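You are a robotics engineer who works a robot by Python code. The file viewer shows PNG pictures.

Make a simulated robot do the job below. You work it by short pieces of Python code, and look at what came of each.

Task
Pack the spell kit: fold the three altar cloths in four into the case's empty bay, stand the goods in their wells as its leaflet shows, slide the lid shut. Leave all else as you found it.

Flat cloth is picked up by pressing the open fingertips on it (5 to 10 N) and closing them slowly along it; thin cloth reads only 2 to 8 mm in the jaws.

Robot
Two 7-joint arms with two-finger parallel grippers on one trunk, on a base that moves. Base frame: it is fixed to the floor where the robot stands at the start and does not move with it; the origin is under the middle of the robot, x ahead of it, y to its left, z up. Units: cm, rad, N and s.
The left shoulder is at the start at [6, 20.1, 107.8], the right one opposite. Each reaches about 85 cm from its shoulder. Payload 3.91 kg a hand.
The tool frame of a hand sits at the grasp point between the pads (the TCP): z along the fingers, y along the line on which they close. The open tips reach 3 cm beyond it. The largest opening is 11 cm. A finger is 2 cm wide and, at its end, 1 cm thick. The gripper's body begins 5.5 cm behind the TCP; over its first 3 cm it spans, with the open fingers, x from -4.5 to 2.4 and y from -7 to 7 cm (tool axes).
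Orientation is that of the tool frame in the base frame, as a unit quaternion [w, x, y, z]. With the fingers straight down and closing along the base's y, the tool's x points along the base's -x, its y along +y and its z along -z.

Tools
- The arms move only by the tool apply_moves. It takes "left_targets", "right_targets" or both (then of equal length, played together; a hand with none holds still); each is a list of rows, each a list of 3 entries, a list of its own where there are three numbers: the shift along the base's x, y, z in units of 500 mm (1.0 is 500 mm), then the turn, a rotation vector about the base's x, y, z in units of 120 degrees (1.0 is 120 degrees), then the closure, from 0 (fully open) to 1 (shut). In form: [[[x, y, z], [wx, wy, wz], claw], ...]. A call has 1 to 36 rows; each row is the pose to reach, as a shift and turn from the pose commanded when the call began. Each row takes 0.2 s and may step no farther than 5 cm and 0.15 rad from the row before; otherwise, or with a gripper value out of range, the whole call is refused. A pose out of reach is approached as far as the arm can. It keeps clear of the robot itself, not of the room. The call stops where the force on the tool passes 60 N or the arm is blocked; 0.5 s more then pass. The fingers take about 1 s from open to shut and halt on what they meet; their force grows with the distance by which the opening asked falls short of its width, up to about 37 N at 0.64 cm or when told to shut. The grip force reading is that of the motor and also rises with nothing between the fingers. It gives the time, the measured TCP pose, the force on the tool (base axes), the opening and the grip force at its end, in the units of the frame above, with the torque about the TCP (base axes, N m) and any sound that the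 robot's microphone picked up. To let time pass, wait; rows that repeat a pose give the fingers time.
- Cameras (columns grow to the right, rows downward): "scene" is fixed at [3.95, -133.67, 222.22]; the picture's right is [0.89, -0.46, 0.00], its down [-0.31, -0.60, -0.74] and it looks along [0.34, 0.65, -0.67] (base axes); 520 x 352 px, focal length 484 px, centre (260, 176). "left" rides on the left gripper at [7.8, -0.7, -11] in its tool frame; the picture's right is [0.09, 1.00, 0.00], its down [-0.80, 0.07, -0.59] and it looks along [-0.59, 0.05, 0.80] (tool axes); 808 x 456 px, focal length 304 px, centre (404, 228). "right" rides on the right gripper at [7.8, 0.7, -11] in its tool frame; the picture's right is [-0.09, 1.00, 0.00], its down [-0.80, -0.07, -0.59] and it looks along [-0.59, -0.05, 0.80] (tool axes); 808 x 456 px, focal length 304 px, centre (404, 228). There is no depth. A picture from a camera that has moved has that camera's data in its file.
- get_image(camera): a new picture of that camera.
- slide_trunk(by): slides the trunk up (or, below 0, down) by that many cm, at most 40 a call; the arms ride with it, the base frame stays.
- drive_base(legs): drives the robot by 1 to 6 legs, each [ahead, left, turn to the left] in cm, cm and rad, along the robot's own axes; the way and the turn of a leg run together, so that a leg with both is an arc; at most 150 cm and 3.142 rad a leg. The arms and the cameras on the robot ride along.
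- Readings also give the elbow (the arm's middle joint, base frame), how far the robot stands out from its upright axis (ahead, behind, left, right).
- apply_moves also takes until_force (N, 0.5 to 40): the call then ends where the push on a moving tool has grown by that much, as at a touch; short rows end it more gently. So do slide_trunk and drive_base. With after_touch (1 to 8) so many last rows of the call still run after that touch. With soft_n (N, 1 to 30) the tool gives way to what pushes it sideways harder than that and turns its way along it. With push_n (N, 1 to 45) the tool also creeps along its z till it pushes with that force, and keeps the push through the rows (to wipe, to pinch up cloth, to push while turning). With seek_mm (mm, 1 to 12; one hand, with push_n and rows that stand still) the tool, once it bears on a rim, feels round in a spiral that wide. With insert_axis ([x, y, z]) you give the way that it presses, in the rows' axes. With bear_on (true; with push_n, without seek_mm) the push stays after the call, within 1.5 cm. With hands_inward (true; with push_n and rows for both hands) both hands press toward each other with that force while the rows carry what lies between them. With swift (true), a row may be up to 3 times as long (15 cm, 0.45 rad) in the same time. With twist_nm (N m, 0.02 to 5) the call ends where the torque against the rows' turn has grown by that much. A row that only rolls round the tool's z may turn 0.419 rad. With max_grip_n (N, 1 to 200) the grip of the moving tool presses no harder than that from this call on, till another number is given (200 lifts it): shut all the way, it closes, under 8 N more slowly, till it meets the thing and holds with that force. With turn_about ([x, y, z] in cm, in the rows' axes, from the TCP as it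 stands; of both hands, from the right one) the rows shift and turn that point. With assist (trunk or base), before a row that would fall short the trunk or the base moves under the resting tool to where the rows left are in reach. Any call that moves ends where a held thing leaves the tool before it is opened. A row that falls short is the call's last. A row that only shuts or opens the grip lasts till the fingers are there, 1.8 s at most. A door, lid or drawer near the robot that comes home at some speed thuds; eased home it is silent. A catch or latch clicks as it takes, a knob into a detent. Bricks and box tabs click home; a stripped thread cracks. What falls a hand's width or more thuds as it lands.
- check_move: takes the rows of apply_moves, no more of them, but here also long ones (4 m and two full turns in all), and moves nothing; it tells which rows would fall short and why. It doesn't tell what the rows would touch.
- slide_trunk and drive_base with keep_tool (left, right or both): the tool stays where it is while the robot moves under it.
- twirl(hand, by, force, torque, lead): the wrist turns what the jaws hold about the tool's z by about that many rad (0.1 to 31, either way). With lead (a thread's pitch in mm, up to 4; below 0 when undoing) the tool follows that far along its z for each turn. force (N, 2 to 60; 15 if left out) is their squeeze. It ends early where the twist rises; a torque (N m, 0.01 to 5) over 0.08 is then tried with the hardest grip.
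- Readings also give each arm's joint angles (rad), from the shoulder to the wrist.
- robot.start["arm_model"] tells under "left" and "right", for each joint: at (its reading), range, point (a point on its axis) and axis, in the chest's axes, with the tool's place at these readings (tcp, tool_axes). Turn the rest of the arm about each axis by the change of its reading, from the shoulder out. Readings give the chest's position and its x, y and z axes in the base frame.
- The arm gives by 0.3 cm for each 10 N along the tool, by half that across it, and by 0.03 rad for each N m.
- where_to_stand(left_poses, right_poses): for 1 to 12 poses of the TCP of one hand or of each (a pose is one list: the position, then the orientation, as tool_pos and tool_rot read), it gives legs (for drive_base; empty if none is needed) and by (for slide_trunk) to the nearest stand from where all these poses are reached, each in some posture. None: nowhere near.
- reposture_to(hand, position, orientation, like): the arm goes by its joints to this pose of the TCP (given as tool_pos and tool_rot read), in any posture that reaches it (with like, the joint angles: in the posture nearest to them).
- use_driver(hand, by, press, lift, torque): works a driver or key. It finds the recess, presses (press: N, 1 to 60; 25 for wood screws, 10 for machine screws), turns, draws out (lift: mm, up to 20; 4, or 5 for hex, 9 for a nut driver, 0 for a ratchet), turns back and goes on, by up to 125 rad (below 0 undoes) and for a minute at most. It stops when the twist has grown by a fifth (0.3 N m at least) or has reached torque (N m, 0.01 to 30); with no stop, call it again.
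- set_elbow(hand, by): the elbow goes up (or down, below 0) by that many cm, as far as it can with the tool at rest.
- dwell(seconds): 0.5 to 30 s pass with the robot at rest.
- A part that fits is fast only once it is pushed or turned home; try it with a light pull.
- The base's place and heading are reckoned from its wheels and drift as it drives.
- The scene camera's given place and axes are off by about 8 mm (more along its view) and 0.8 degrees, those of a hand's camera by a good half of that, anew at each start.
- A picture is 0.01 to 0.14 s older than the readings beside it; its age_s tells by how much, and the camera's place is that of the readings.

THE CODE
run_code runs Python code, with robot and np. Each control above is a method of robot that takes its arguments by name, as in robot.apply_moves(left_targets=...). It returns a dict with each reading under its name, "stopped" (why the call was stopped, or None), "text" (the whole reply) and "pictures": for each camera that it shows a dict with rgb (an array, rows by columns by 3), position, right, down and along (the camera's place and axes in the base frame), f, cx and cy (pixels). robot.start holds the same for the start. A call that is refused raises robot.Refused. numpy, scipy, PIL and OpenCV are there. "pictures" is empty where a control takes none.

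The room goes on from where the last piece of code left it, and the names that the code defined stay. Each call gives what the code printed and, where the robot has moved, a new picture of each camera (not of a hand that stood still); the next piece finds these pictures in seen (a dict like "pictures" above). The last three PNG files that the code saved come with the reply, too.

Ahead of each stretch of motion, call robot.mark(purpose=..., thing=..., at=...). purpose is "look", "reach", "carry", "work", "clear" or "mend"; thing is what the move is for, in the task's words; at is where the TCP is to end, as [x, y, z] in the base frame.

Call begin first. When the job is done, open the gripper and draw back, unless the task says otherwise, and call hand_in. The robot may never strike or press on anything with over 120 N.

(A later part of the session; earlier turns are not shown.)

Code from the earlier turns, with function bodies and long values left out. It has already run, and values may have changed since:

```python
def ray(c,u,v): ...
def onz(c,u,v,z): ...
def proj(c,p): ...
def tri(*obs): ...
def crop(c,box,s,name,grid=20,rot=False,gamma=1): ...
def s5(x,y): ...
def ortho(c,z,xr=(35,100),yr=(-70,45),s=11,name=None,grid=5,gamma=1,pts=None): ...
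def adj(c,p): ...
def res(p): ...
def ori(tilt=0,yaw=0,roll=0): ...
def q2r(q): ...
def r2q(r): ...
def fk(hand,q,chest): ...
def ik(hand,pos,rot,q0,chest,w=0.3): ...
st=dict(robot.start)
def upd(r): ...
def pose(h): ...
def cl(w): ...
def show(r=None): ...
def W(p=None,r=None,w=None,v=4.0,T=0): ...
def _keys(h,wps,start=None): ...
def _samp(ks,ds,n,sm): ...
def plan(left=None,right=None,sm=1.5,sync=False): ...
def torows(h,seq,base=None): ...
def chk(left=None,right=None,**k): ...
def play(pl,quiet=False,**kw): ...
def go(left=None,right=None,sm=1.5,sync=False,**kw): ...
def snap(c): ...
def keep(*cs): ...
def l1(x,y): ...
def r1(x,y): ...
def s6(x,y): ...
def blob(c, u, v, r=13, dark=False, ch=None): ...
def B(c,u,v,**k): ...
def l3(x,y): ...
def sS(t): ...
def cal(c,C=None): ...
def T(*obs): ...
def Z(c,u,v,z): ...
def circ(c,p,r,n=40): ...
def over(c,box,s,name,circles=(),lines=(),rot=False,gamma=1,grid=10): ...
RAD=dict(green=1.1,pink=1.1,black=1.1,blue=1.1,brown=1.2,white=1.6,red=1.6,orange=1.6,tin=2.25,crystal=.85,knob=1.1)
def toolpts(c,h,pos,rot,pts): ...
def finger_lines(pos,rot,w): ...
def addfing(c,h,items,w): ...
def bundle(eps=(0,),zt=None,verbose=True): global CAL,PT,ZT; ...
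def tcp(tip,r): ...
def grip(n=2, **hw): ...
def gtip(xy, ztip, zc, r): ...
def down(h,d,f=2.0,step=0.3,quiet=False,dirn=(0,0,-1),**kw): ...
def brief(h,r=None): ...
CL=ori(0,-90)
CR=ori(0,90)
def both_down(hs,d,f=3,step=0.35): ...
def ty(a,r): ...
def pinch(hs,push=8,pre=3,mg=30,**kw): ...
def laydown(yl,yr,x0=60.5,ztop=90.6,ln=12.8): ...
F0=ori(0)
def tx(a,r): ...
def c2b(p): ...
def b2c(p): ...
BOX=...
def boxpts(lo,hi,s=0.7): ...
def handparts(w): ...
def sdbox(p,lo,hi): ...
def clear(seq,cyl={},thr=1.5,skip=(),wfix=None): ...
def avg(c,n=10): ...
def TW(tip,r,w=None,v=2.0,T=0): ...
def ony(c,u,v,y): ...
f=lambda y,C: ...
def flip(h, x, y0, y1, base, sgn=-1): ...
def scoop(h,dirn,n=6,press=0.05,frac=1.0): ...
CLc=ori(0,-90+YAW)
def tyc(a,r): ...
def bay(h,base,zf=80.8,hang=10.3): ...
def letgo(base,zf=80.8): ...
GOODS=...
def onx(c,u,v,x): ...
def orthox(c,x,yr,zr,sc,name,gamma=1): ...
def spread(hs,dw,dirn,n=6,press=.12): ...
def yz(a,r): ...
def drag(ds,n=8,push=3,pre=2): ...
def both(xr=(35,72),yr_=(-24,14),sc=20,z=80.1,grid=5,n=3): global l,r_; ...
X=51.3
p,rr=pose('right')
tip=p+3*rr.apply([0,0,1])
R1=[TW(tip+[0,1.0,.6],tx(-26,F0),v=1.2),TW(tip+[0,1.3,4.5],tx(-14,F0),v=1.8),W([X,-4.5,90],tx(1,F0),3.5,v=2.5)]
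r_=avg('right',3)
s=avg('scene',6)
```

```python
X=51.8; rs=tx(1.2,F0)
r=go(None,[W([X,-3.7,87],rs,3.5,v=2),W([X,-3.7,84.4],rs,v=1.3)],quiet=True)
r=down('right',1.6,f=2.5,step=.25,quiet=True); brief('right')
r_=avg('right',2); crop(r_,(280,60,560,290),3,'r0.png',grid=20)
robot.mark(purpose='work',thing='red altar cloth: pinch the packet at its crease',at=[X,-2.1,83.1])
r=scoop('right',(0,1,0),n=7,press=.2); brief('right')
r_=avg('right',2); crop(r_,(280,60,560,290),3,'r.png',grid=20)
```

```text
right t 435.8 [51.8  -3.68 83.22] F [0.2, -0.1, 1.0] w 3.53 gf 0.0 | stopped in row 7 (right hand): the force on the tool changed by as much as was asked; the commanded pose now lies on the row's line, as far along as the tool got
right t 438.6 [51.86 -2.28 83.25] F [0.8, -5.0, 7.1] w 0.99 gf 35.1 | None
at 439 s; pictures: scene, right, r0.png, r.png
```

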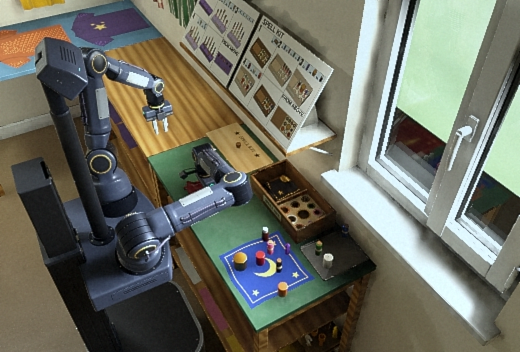

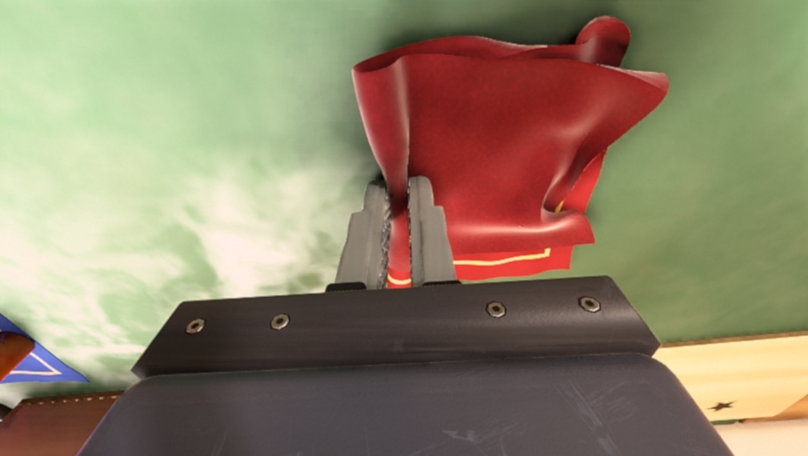

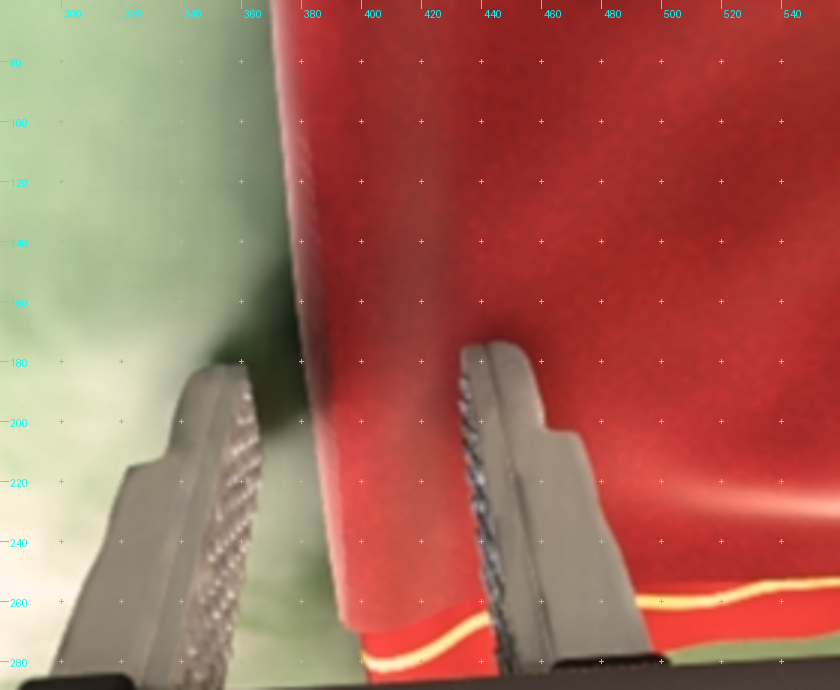

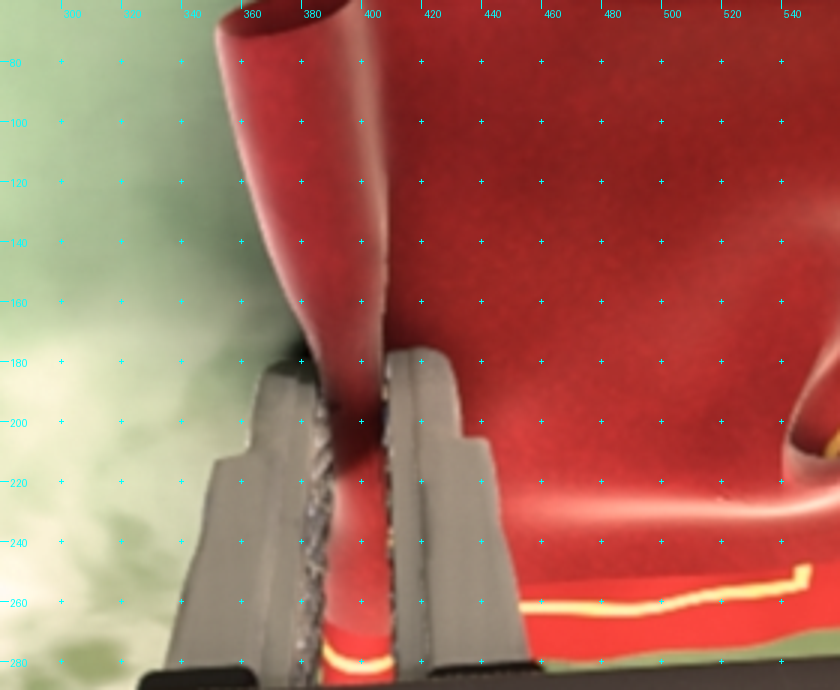

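```python
CRc=yz(1.79,CR); print((CLc*yz(1.79,CL).inv()).magnitude())
p,rr=pose('right')
lift=[W(p+[0,0,.5],T=1.5),TW([X,-1.6,84],F0,v=1.5),TW([X,1.2,88.5],F0,v=1.6),TW([X+.3,4.2,93],F0,v=1.8),TW([55,1,96],yz(35,F0),v=2),TW([64,-14.3,99],tyc(18,CRc),v=2)]
def bay2(base,zf,hang,xe=82.7):
    yb=lambda x:-14.4+(x-78.6)*0.031
    enter=[TW([69.5,yb(69.5),88.3+hang],tyc(32,base)),TW([74.2,yb(74),88+hang],tyc(39,base)),TW([73.4,yb(74),zf+hang+1.5],tyc(31,base))]
    lay=[TW([73.2,yb(74),zf+hang+.5],tyc(29,base),v=1.3),TW([75.8,yb(76),zf+hang*.8],tyc(28,base),v=1.3),TW([xe-3.3,yb(80),zf+hang*.46],tyc(24,base),v=1.3),TW([xe,yb(83),zf+1.7],tyc(18,base),v=1.3)]
    go_=[TW([xe,yb(83),zf+1.9],tyc(18,base),1.9,T=2.5),TW([xe+1.1,yb(83),zf+3.0],tyc(21,base),v=1),TW([xe+1,yb(83),zf+5.6],tyc(25,base),v=1.5),TW([79,-14,90.5],tyc(28,base),3,v=2.5)]
    return enter,lay,go_
enter,lay,lg=bay2(CRc,81.7,10.3)
chk(right=lift+enter+lay+lg)
print(clear(plan(None,lift+enter+lay+lg)['right'],GOODS,skip=('table',),thr=2))
```

```text
0.0
51 rows: every row is in reach
{('body', 'shelf'): (1.89, 26), ('fing', 'back'): (0.99, 46), ('wrist', 'shelf'): (1.43, 50)}
at 439 s; pictures: scene
```

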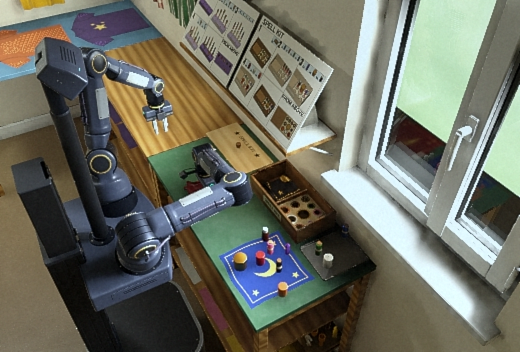

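```python
robot.mark(purpose='carry',thing='red altar cloth: to the bay',at=[81.8,-14.3,86.3])
r=go(None,lift)
s=avg('scene',6); crop(s,(200,140,300,240),9,'s.png',gamma=.7)
```

```text
t 444.1 stopped: None
  left [44.96 26.97 98.97] z [ 0. -0. -1.] y [1. 0. 0.] F [0.1, 0.1, 0.3] w 2.85 gf 0.1 q [-0.23  0.18 -0.79  1.98 -0.23  0.87 -1.98] elb [22.7, 17.5, 139.7]
  right [ 63.02 -14.2  101.59] z [ 0.3   0.01 -0.95] y [-0.95 -0.03 -0.3 ] F [-0.8, -0.2, 1.1] w 0.96 gf 33.8 q [ 0.21  1.11  1.26  1.58 -1.5   1.51 -0.36] elb [46.7, -43.9, 119.9]
  > right joints allow a turn about the tool's z of: [3.316, -2.618]
  > robot x, y, heading: [11.27, -13.14, 0.006]
  > chest position: [11.23, -12.71, 107.91]
  > stops so far: 1
at 444 s; pictures: scene, right, s.png
```

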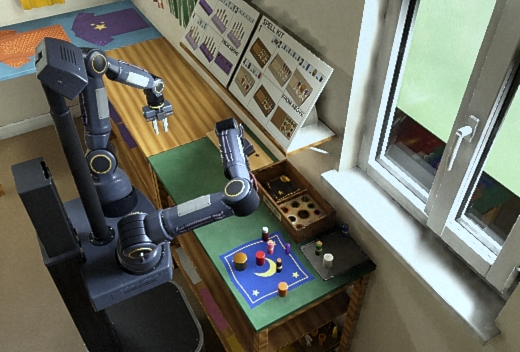

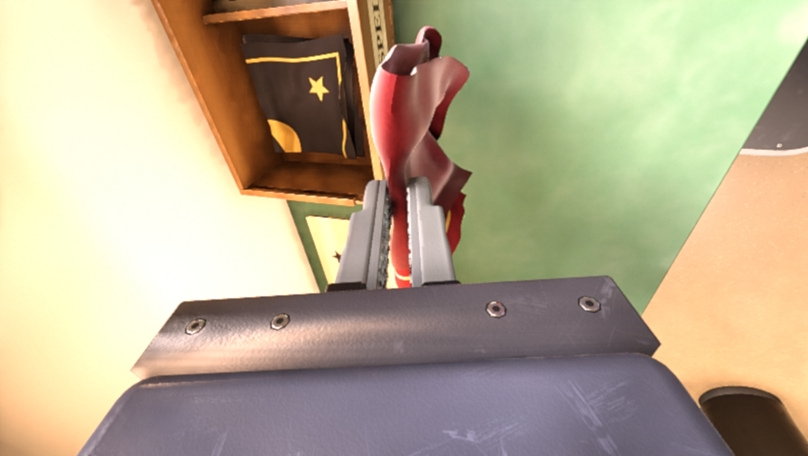

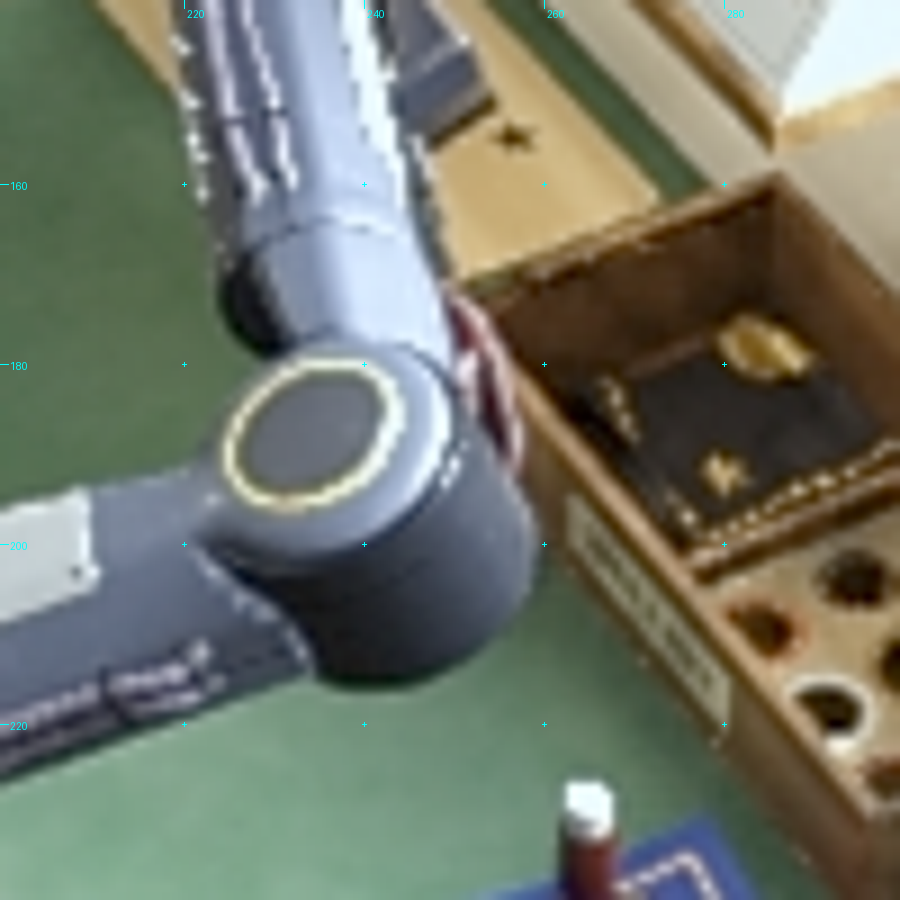

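```python
enter,lay,lg=bay2(CRc,81.6,10.3)
lg[-1]=TW([78,-14,90],tyc(30,CRc),3,v=2.5)
r=go(None,enter,until_force=None) if False else go(None,enter)
s=avg('scene',6); crop(s,(220,130,320,230),9,'s.png',gamma=.7)
r_=avg('right',3); crop(r_,(230,0,560,290),3,'r.png',grid=20,gamma=.7)
```

```text
t 446.6 stopped: None
  left [44.97 26.96 98.97] z [ 0. -0. -1.] y [ 1. -0.  0.] F [0.1, 0.1, 0.2] w 2.85 gf 0.1 q [-0.23  0.18 -0.79  1.98 -0.23  0.87 -1.98] elb [22.7, 17.5, 139.7]
  right [ 71.85 -14.55  95.98] z [ 0.52  0.01 -0.85] y [-0.85 -0.03 -0.52] F [-0.9, -0.2, 1.5] w 0.96 gf 33.7 q [ 0.22  1.24  1.12  1.49 -1.84  1.28 -0.36] elb [48.2, -43.2, 115.9]
  > right joints allow a turn about the tool's z of: [3.84, -2.618]
  > robot x, y, heading: [11.27, -13.14, 0.006]
  > chest position: [11.25, -12.71, 107.93]
  > stops so far: 1
at 447 s; pictures: scene, right, s.png, r.png
```

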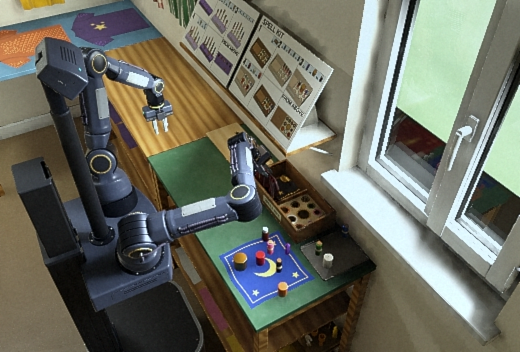

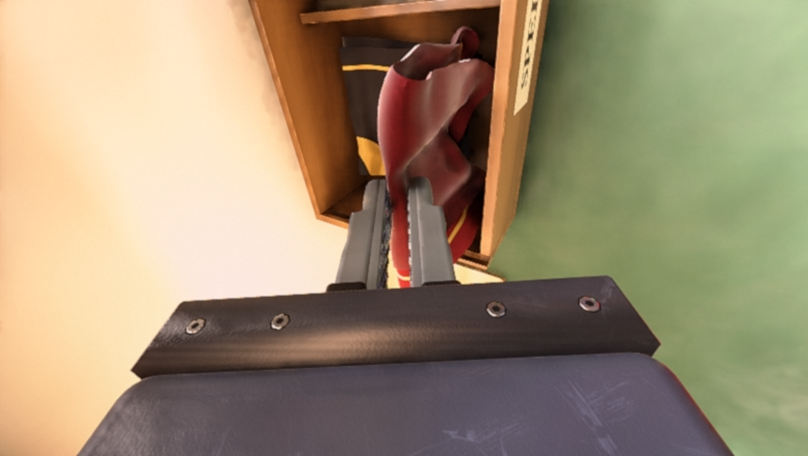

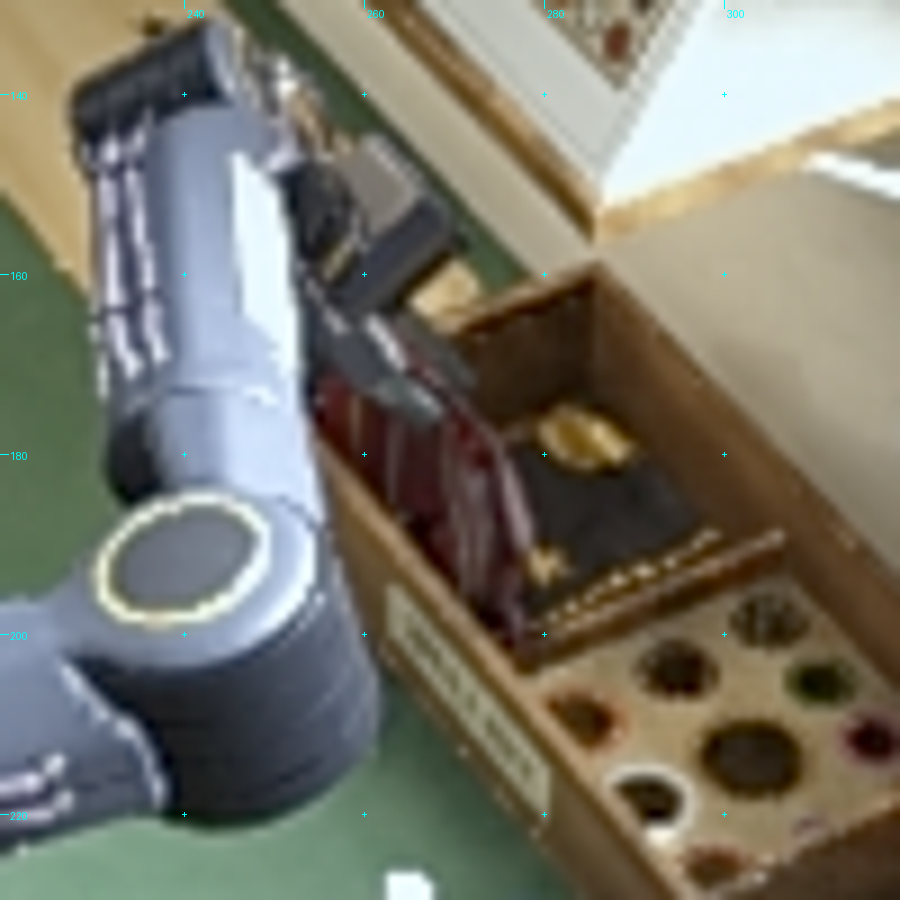

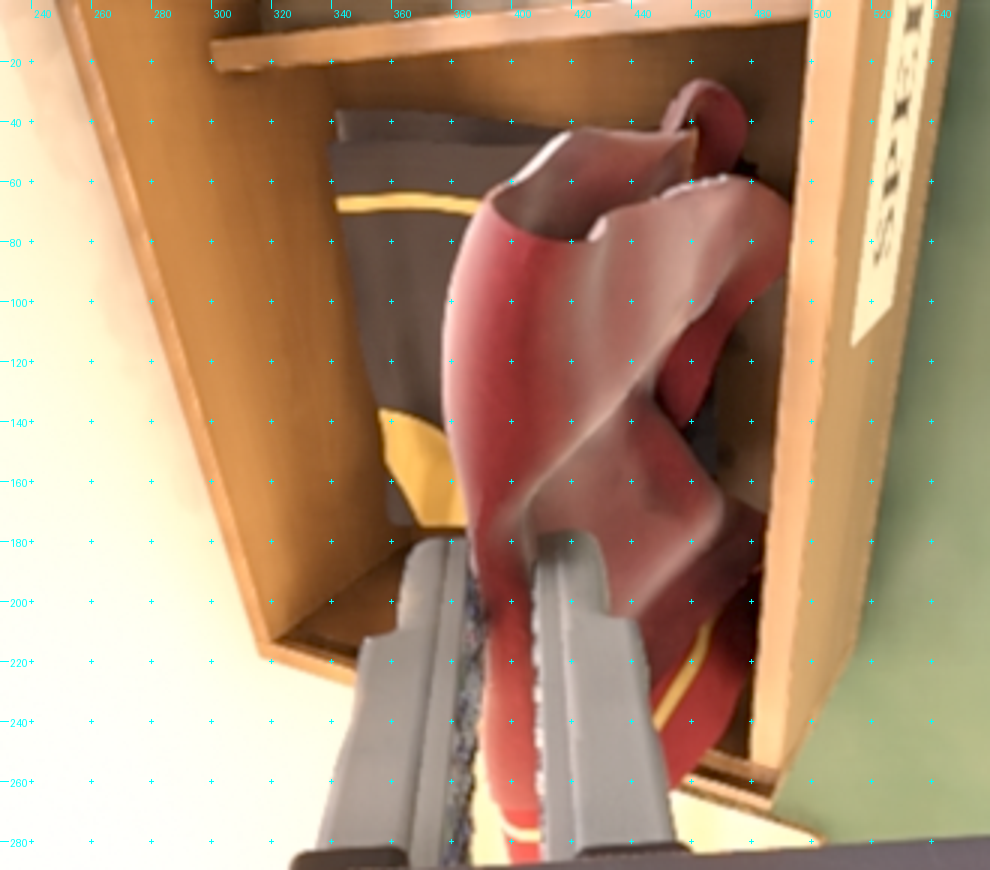

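```python
r=go(None,lay)
s=avg('scene',6); crop(s,(230,140,330,230),9,'s.png',gamma=.6)
r_=avg('right',3); crop(r_,(280,0,680,290),2.5,'r.png',grid=20,gamma=.7)
```

```text
t 450.3 stopped: None
  left [44.96 26.99 98.96] z [ 0. -0. -1.] y [1. 0. 0.] F [-0.1, 0.1, 0.3] w 2.85 gf 0.1 q [-0.23  0.17 -0.79  1.98 -0.23  0.86 -1.98] elb [22.7, 17.5, 139.7]
  right [ 81.77 -14.27  86.11] z [ 0.31  0.01 -0.95] y [-0.95 -0.03 -0.31] F [-0.9, -0.4, 1.3] w 0.96 gf 34.1 q [ 0.03  1.55  1.09  0.7  -1.66  1.24 -0.9 ] elb [50.8, -33.9, 108.2]
  > right joints allow a turn about the tool's z of: [3.84, -2.094]
  > robot x, y, heading: [11.27, -13.14, 0.006]
  > chest position: [11.27, -12.68, 107.94]
  > stops so far: 1
at 450 s; pictures: scene, right, s.png, r.png
```

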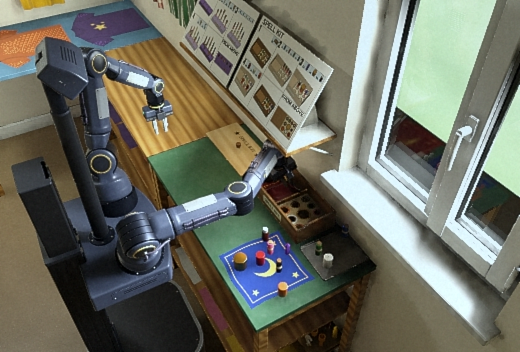

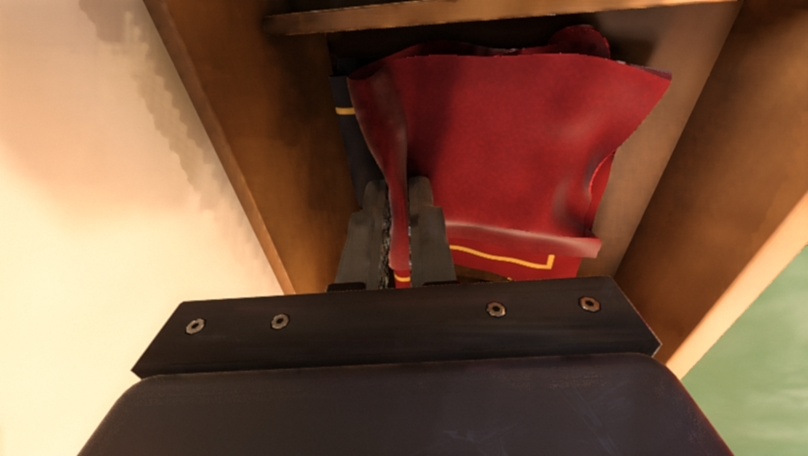

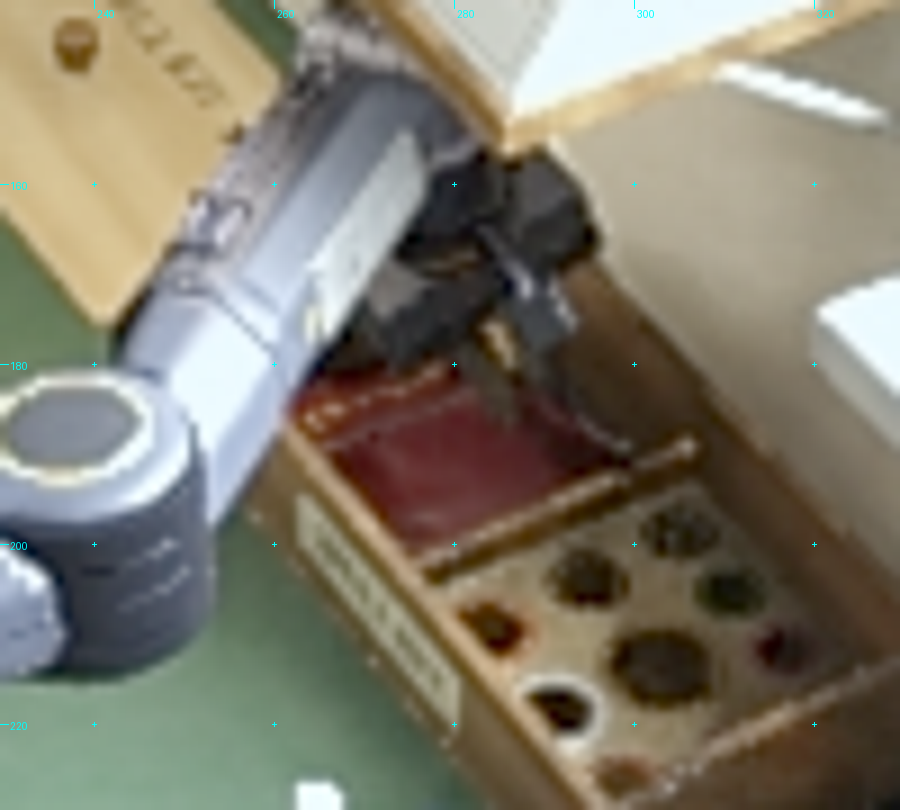

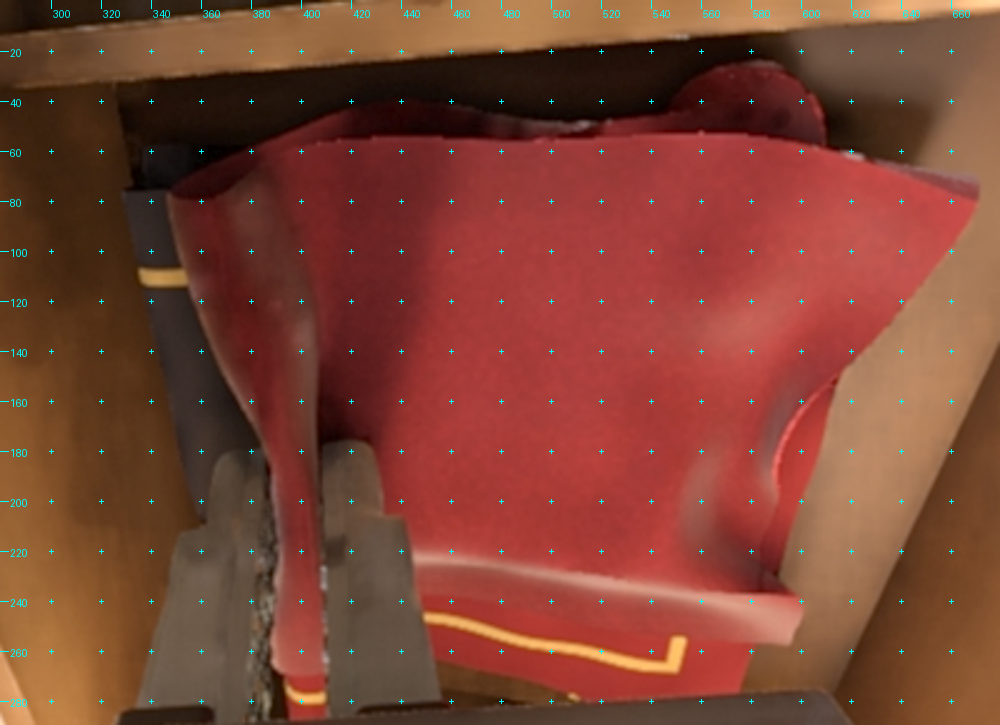

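```python
robot.mark(purpose='clear',thing='red altar cloth: let go in the bay',at=[70,-16,94])
yb=-14.27; xe=82.7; zf=81.6
lg=[TW([xe,yb,zf+1.8],tyc(18,CRc),2.2,T=2.5),TW([xe+1.1,yb,zf+2.9],tyc(21,CRc),v=1),TW([xe+1,yb,zf+5.4],tyc(25,CRc),v=1.5),TW([78,-14,89.8],tyc(30,CRc),3,v=2.5),TW([73,-15,91],tyc(28,CRc),3.6,v=2.5)]
print(clear(plan(None,lg)['right'],GOODS,skip=('table',),thr=2))
r=go(None,lg)
s=avg('scene',6); crop(s,(230,140,330,230),9,'s.png',gamma=.6)
r_=avg('right',3); crop(r_,(150,0,550,290),2.5,'r.png',grid=20,gamma=.7)
```

```text
{('fing', 'back'): (0.89, 4)}
t 453.2 stopped: None
  left [44.96 26.97 98.95] z [ 0. -0. -1.] y [ 1. -0.  0.] F [0.0, 0.1, 0.3] w 2.85 gf 0.0 q [-0.23  0.18 -0.79  1.98 -0.22  0.86 -1.98] elb [22.8, 17.5, 139.8]
  right [ 71.53 -15.08  93.63] z [ 0.47  0.02 -0.88] y [-0.88 -0.02 -0.47] F [-0.7, -0.3, 1.2] w 3.56 gf 0.0 q [ 0.24  1.26  1.1   1.48 -1.81  1.26 -0.37] elb [48.3, -43.5, 115.0]
  > right joints allow a turn about the tool's z of: [3.84, -2.618]
  > robot x, y, heading: [11.27, -13.14, 0.006]
  > chest position: [11.24, -12.7, 108.01]
  > stops so far: 1
at 453 s; pictures: scene, right, s.png, r.png
```

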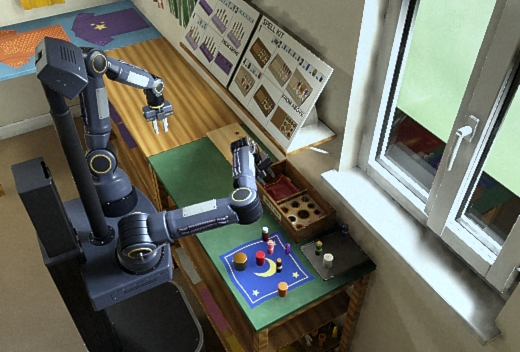

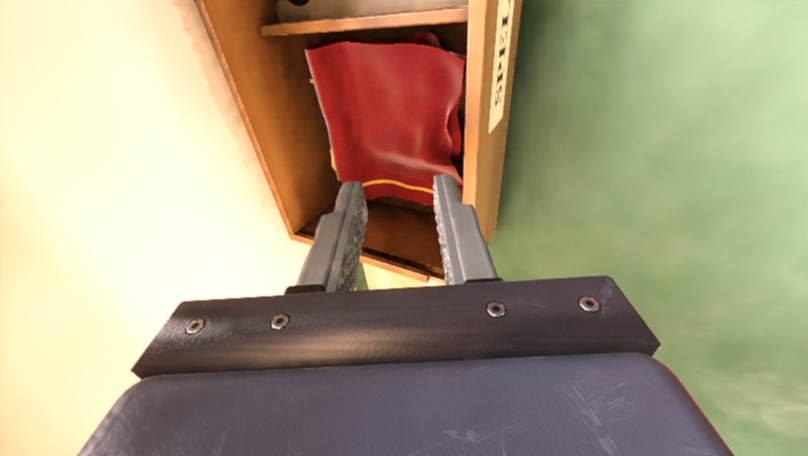

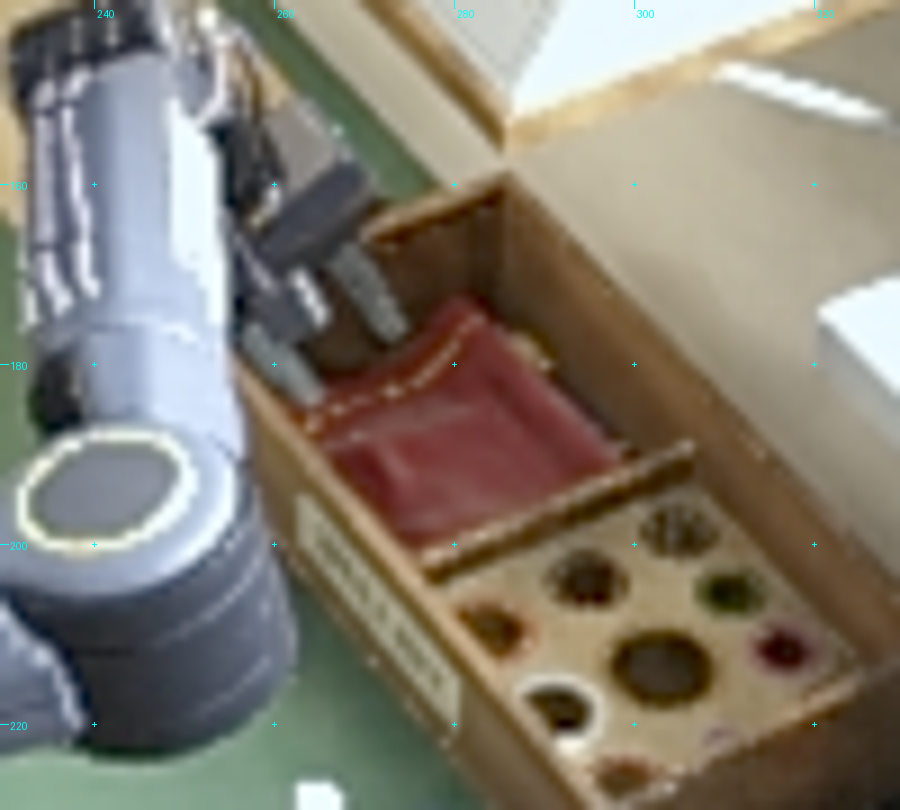

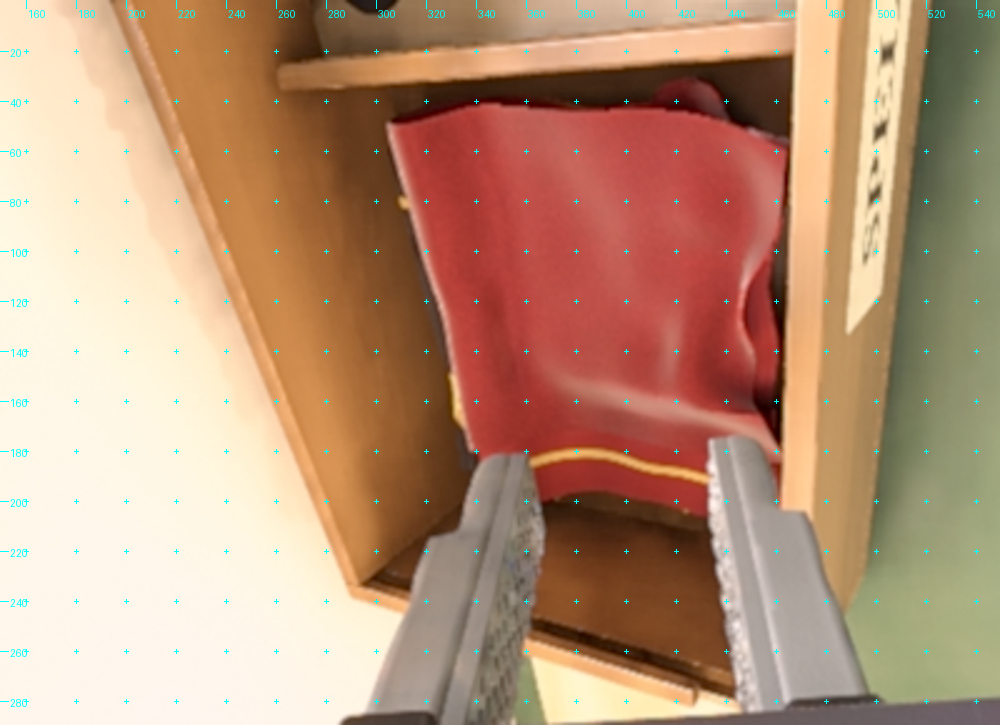

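```python
POS={k:np.array(v[0][:2],float) for k,v in GOODS.items()}; TOP={k:float(v[2]) for k,v in GOODS.items()}
POS['white']=np.array([75.24,-54.0]); TOP['white']=85.4; POS['green']=np.array([75.22,-48.1]); TOP['green']=86.35; POS['blue']=np.array([88.45,-45.68]); TOP['blue']=86.3
def cyls(but=()): return {k:(POS[k],RAD[k]+.1,TOP[k]) for k in POS if k not in but}
def heldclear(seq,name,base_off,thr=1.2,r0=None):
    # base_off: item's base centre in tool frame ; returns the close passes of the held item
    out={}; H=TOP[name]-79.9
    for i,(p,r,g) in enumerate(seq):
        b=p+r.apply(base_off); up=(r*r0.inv()).apply([0,0,1]) if r0 is not None else np.array([0,0,1.])
        th=np.linspace(0,2*np.pi,16,endpoint=False); ring=np.stack([np.cos(th),np.sin(th),0*th],1)*RAD[name]
        if r0 is not None: ring=(r*r0.inv()).apply(ring)
        q=np.vstack([b+ring+up*h for h in np.linspace(0,min(H,4.8),5)])
        ds={bn:sdbox(b2c(q),*bb).min() for bn,bb in BOX.items() if bn not in('table','insert','floor')}
        for cn,(c,rad,top) in cyls((name,)).items():
            d=np.stack([np.linalg.norm(q[:,:2]-c,axis=1)-rad,q[:,2]-top],1); ds[cn]=(np.linalg.norm(np.maximum(d,0),axis=1)+np.minimum(d.max(1),0)).min()
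        for bn,d in ds.items():
            if d<thr and d<out.get(bn,(9,))[0]: out[bn]=(round(float(d),2),i)
    return out
SP={'brown':(56,-10),'pink':(56,-16.5),'crystal':(56,-3.5),'black':(56,-23),'red':(48,-14.5),'orange':(48,-7),'tin':(48,-22.5)}
x,y=POS['brown']
R1=[W([66,-22,94],yz(45,ty(14,F0)),4.0),W([x,y,90.5],F0,4.0,v=3)]
print(clear(plan(None,R1+[W([x,y,85],F0,v=1.8)])['right'],cyls(('brown',)),thr=2)); chk(right=R1)
robot.mark(purpose='reach',thing='brown bottle',at=[x,y,85])
r=go(None,R1)
r_=avg('right',3); keep(r_) if False else None
over(r_,(200,40,600,290),2.5,'r.png',circles=[(np.r_[POS[k],z],RAD[k]) for k in('brown','pink','red','black','crystal','tin') for z in(80,)])
```

```text
{('fing', 'pink'): (1.51, 16), ('fing', 'table'): (1.95, 17)}
15 rows: every row is in reach
t 457.2 stopped: None
  left [44.96 26.92 98.99] z [ 0.  0. -1.] y [1. 0. 0.] F [0.0, 0.1, 0.3] w 2.85 gf 0.0 q [-0.23  0.18 -0.79  1.98 -0.22  0.86 -1.98] elb [22.8, 17.5, 139.7]
  right [ 61.6  -32.78  90.59] z [-0.  0. -1.] y [-0.  1.  0.] F [0.5, 0.0, 0.1] w 3.88 gf 0.1 q [ 0.69  1.14  1.2   1.64 -1.38  1.46  0.84] elb [40.8, -56.0, 114.7]
  > right joints allow a turn about the tool's z of: [2.269, -3.84]
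  > robot x, y, heading: [11.27, -13.14, 0.006]
  > chest position: [11.22, -12.76, 107.95]
  > stops so far: 1
at 457 s; pictures: scene, right, r.png
```

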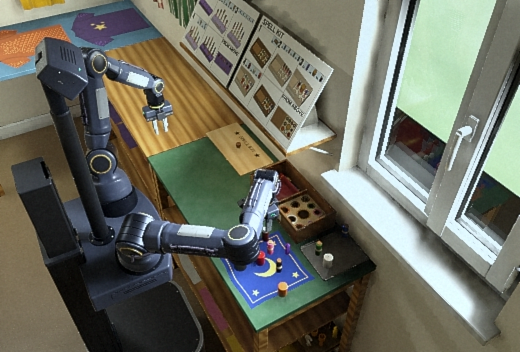

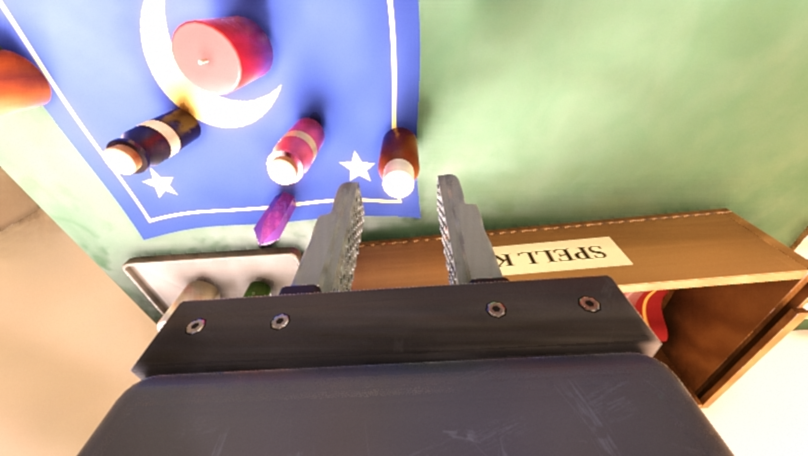

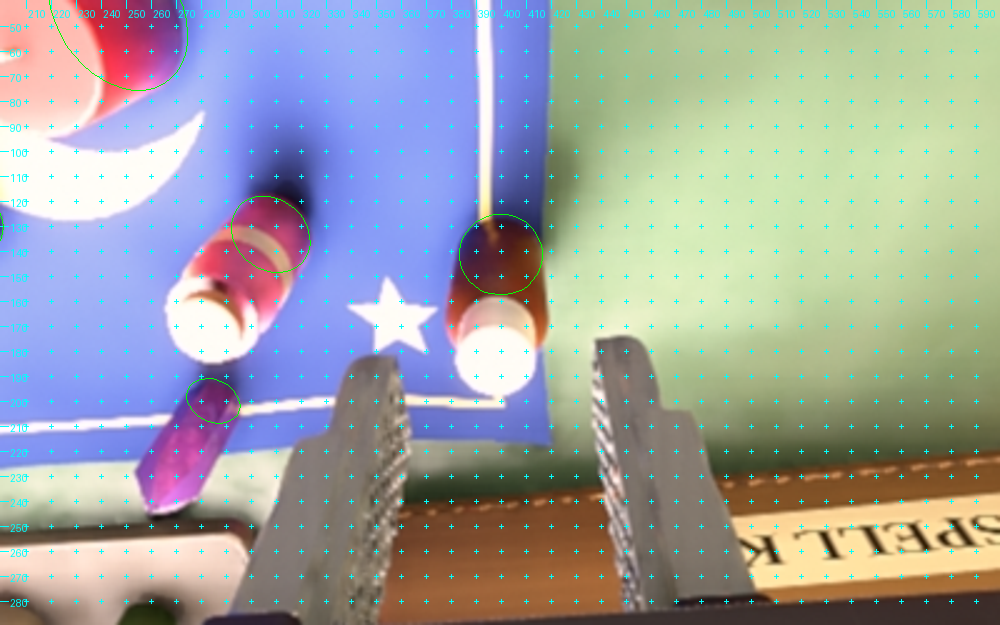

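```python
NAME={'brown':'brown bottle','pink':'pink bottle','black':'black bottle','green':'green bottle','blue':'blue bottle','red':'red candle','orange':'orange candle','white':'white candle','tin':'tin','crystal':'crystal'}
WID={}
def take(name,w,zt=85.0,hover=None,rot=None):
    rot=F0 if rot is None else rot
    x,y=POS[name]; robot.mark(purpose='reach',thing=NAME[name],at=[x,y,zt])
    wp=(hover or [])+[W([x,y,zt],rot,w,v=1.8)]
    c=clear(plan(None,wp)['right'],cyls((name,)),thr=.7,skip=('table',)); assert not c,c
    r=go(None,wp,quiet=True); assert not r['stopped'],r['stopped']
    r=grip(n=1,right=0,max_grip_n=15,quiet=True); WID[name]=st['right_width']; brief('right')
def stand(name,xy,w,zt=85.0,lift=7.4,rot=None):
    rot=F0 if rot is None else rot
    p,rr=pose('right'); x,y=xy; robot.mark(purpose='carry',thing=NAME[name]+': off the blue cloth',at=[x,y,zt])
    wp=[W(p+[0,0,lift+.3],v=2.2),W([x,y,zt+lift+.3],rot,v=3.5),W([x,y,zt+1.6],v=2.2),W([x,y,zt+.25],v=1)]
    seq=plan(None,wp)['right']
    c=clear(seq,cyls((name,)),thr=.7,skip=('table',),wfix=st['right_width']); assert not c,c
    c=heldclear(seq,name,np.array([0,0,zt-79.9]),thr=.7); assert not c,c
    r=go(None,wp,quiet=True); assert not r['stopped'],r['stopped']
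    r=down('right',.6,f=1.5,step=.15,quiet=True); brief('right')
    POS[name]=pose('right')[0][:2].copy()
    robot.mark(purpose='clear',thing=NAME[name],at=[x,y,zt+5.5])
    grip(n=1,right=w,quiet=True)
take('brown',4.0)
assert 1.9<WID['brown']<2.8
stand('brown',SP['brown'],4.0)
```

```text
right t 460.0 [ 61.63 -32.7   85.  ] F [0.0, -0.8, 1.6] w 2.48 gf 13.5 | None
right t 465.5 [ 55.98 -10.12  84.97] F [0.1, 0.1, -0.4] w 2.48 gf 12.3 | stopped in row 4 (right hand): the force on the tool changed by as much as was asked; the commanded pose now lies on the row's line, as far along as the tool got
at 466 s; pictures: scene, right
```

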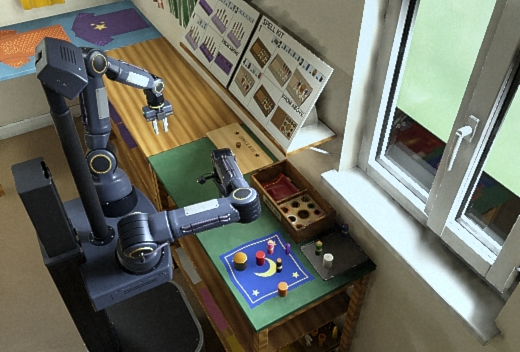

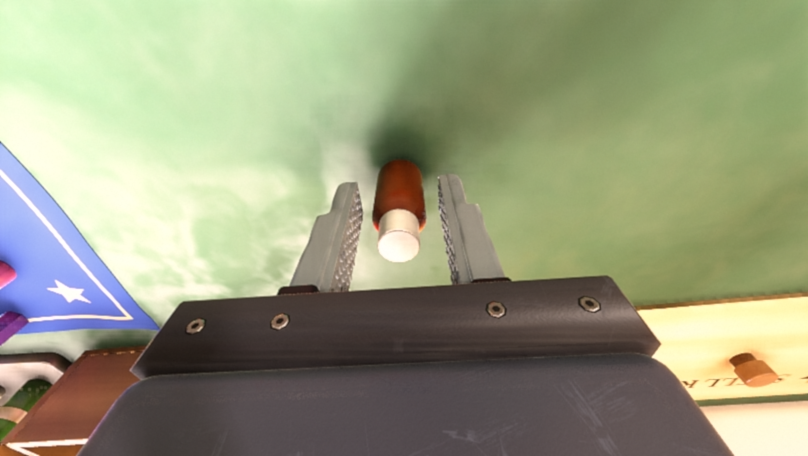

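```python
RAD['brown']=1.25
def hop(name,w,zh=90.8):
    p,rr=pose('right'); x,y=POS[name]
    return [W([p[0],p[1],zh],v=2.4),W([x,y,zh],F0,w,v=4)]
take('pink',3.8,hover=hop('pink',3.8)); assert 1.8<WID['pink']<2.5
stand('pink',SP['pink'],3.7)
take('crystal',3.5,hover=hop('crystal',3.5)); assert 1.2<WID['crystal']<2.2
r_=avg('right',2); crop(r_,(280,120,520,290),4,'r.png',grid=20)
```

```text
Traceback (most recent call last):
  File "code150", line 6, in <module>
    take('pink',3.8,hover=hop('pink',3.8)); assert 1.8<WID['pink']<2.5
    ~~~~^^^^^^^^^^^^^^^^^^^^^^^^^^^^^^^^^^
  File "code149", line 8, in take
    c=clear(plan(None,wp)['right'],cyls((name,)),thr=.7,skip=('table',)); assert not c,c
                                                                                 ^^^^^
AssertionError: {('fing', 'brown'): (0.65, 1)}
at 466 s; pictures: none, as the robot has not moved
```

```python
def take(name,w,zt=85.0,hover=None,rot=None):
    rot=F0 if rot is None else rot
    x,y=POS[name]; robot.mark(purpose='reach',thing=NAME[name],at=[x,y,zt])
    wp=(hover or [])+[W([x,y,zt],rot,w,v=1.8)]
    c=clear(plan(None,wp)['right'],cyls(),thr=.35,skip=('table',)); assert not c,c
    r=go(None,wp,quiet=True); assert not r['stopped'],r['stopped']
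    r=grip(n=1,right=0,max_grip_n=15,quiet=True); WID[name]=st['right_width']; brief('right')
def hop(name,w,zh=91.3):
    p,rr=pose('right'); x,y=POS[name]
    return [W([p[0],p[1],zh],v=2.2),W([x,y,zh],F0,w,v=4),W([x,y,zh-2],v=1.5)]
take('pink',3.8,hover=hop('pink',3.8)); assert 1.8<WID['pink']<2.5
stand('pink',SP['pink'],3.7)
take('crystal',3.5,hover=hop('crystal',3.5)); assert 1.2<WID['crystal']<2.2
r_=avg('right',2); crop(r_,(280,120,520,290),4,'r.png',grid=20)
```

```text
right t 472.0 [ 60.45 -39.21  85.03] F [-0.1, -0.6, 2.3] w 2.11 gf 12.8 | None
right t 477.3 [ 56.04 -16.61  85.02] F [0.1, -0.3, -0.5] w 2.11 gf 12.9 | stopped in row 3 (right hand): the force on the tool changed by as much as was asked; the commanded pose now lies on the row's line, as far along as the tool got
right t 484.2 [ 65.68 -42.62  85.  ] F [0.0, 0.0, -0.1] w 1.74 gf 14.0 | None
at 484 s; pictures: scene, right, r.png
```

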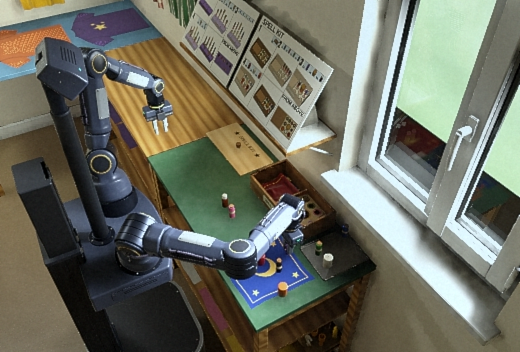

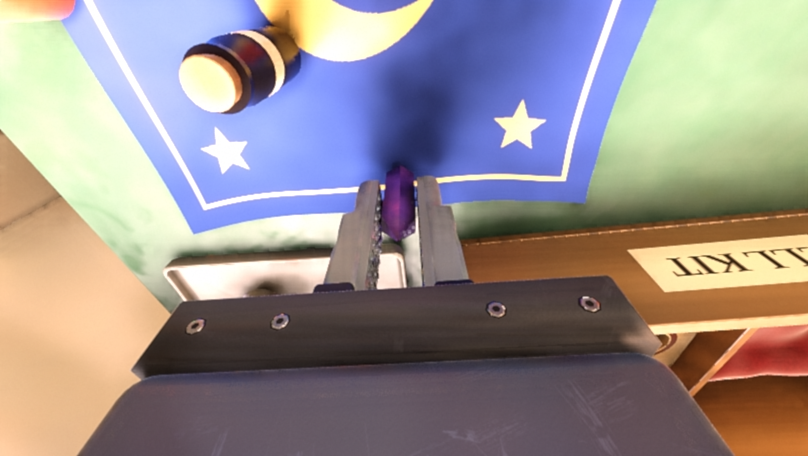

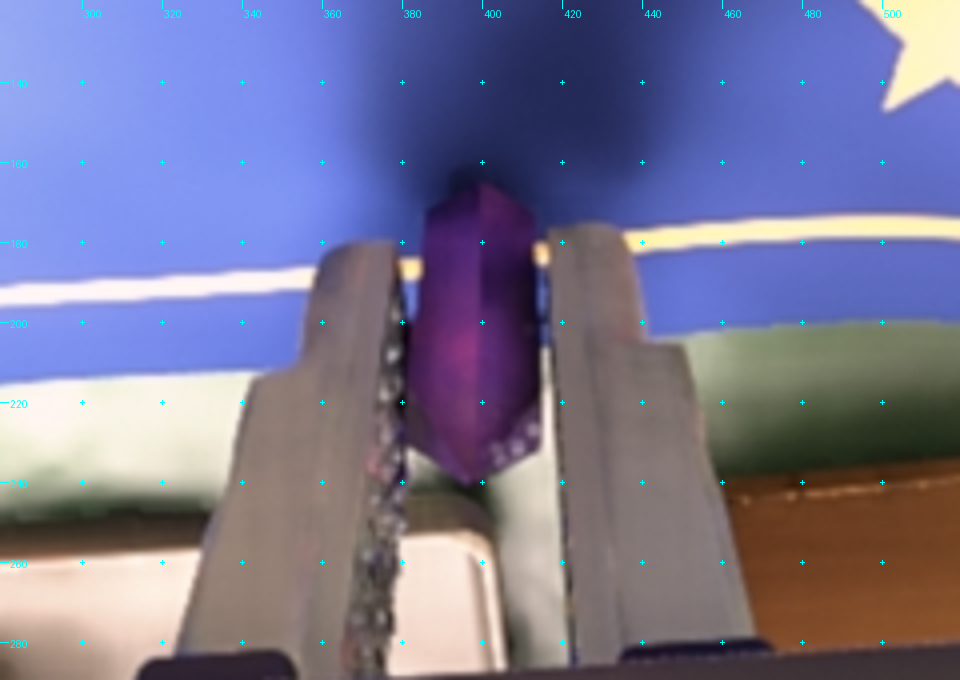

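```python
stand('crystal',SP['crystal'],3.4)
take('black',3.8,hover=hop('black',3.8)); assert 1.8<WID['black']<2.5
stand('black',SP['black'],3.7)
take('red',4.8,zt=84.8,hover=hop('red',4.8)); assert 2.8<WID['red']<3.5
stand('red',SP['red'],4.8,zt=84.8)
```

```text
right t 490.7 [56.01 -3.49 84.92] F [0.1, 0.1, 0.0] w 1.74 gf 13.6 | stopped in row 4 (right hand): the force on the tool changed by as much as was asked; the commanded pose now lies on the row's line, as far along as the tool got
right t 497.9 [ 59.07 -47.58  85.01] F [0.3, -0.2, 0.1] w 2.11 gf 9.7 | None
right t 503.0 [ 55.92 -22.99  84.96] F [0.1, -0.4, -0.4] w 2.11 gf 14.3 | stopped in row 4 (right hand): the force on the tool changed by as much as was asked; the commanded pose now lies on the row's line, as far along as the tool got
right t 508.4 [ 54.85 -41.51  84.83] F [0.1, -0.4, 0.0] w 3.1 gf 14.1 | None
right t 513.7 [ 48.02 -14.51  84.77] F [-0.2, 0.0, -0.3] w 3.1 gf 14.2 | stopped in row 4 (right hand): the force on the tool changed by as much as was asked; the commanded pose now lies on the row's line, as far along as the tool got
at 515 s; pictures: scene, right
```

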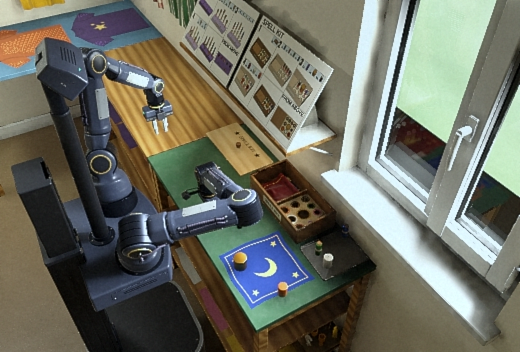

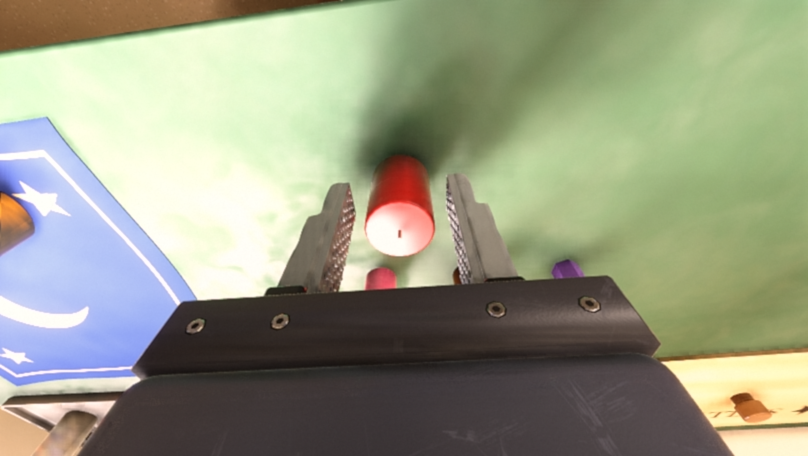

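```python
take('tin',6.3,zt=84.8,hover=hop('tin',6.3)); assert 4.0<WID['tin']<5.0
stand('tin',SP['tin'],6.2,zt=84.8,lift=3.0)
take('orange',4.8,zt=84.8,hover=hop('orange',4.8,zh=90.5)); assert 2.8<WID['orange']<3.5
stand('orange',SP['orange'],4.8,zt=84.8,lift=6.8)
print(WID)
s=avg('scene',6); crop(s,(170,160,340,330),6,'s.png',gamma=.8)
```

```text
right t 519.9 [ 47.85 -39.72  84.79] F [-0.4, 0.3, 0.8] w 4.71 gf 13.0 | None
right t 523.8 [ 48.   -22.46  84.76] F [-0.1, 0.0, -0.9] w 4.68 gf 12.0 | stopped in row 4 (right hand): the force on the tool changed by as much as was asked; the commanded pose now lies on the row's line, as far along as the tool got
right t 530.8 [ 55.26 -56.47  84.81] F [-0.2, 0.1, -0.1] w 3.1 gf 14.6 | None
right t 537.9 [48.06 -7.05 84.7 ] F [0.2, 0.2, -0.3] w 3.1 gf 14.4 | stopped in row 4 (right hand): the force on the tool changed by as much as was asked; the commanded pose now lies on the row's line, as far along as the tool got
{'brown': 2.48, 'pink': 2.11, 'crystal': 1.74, 'black': 2.11, 'red': 3.1, 'tin': 4.71, 'orange': 3.1}
at 539 s; pictures: scene, right, s.png
```

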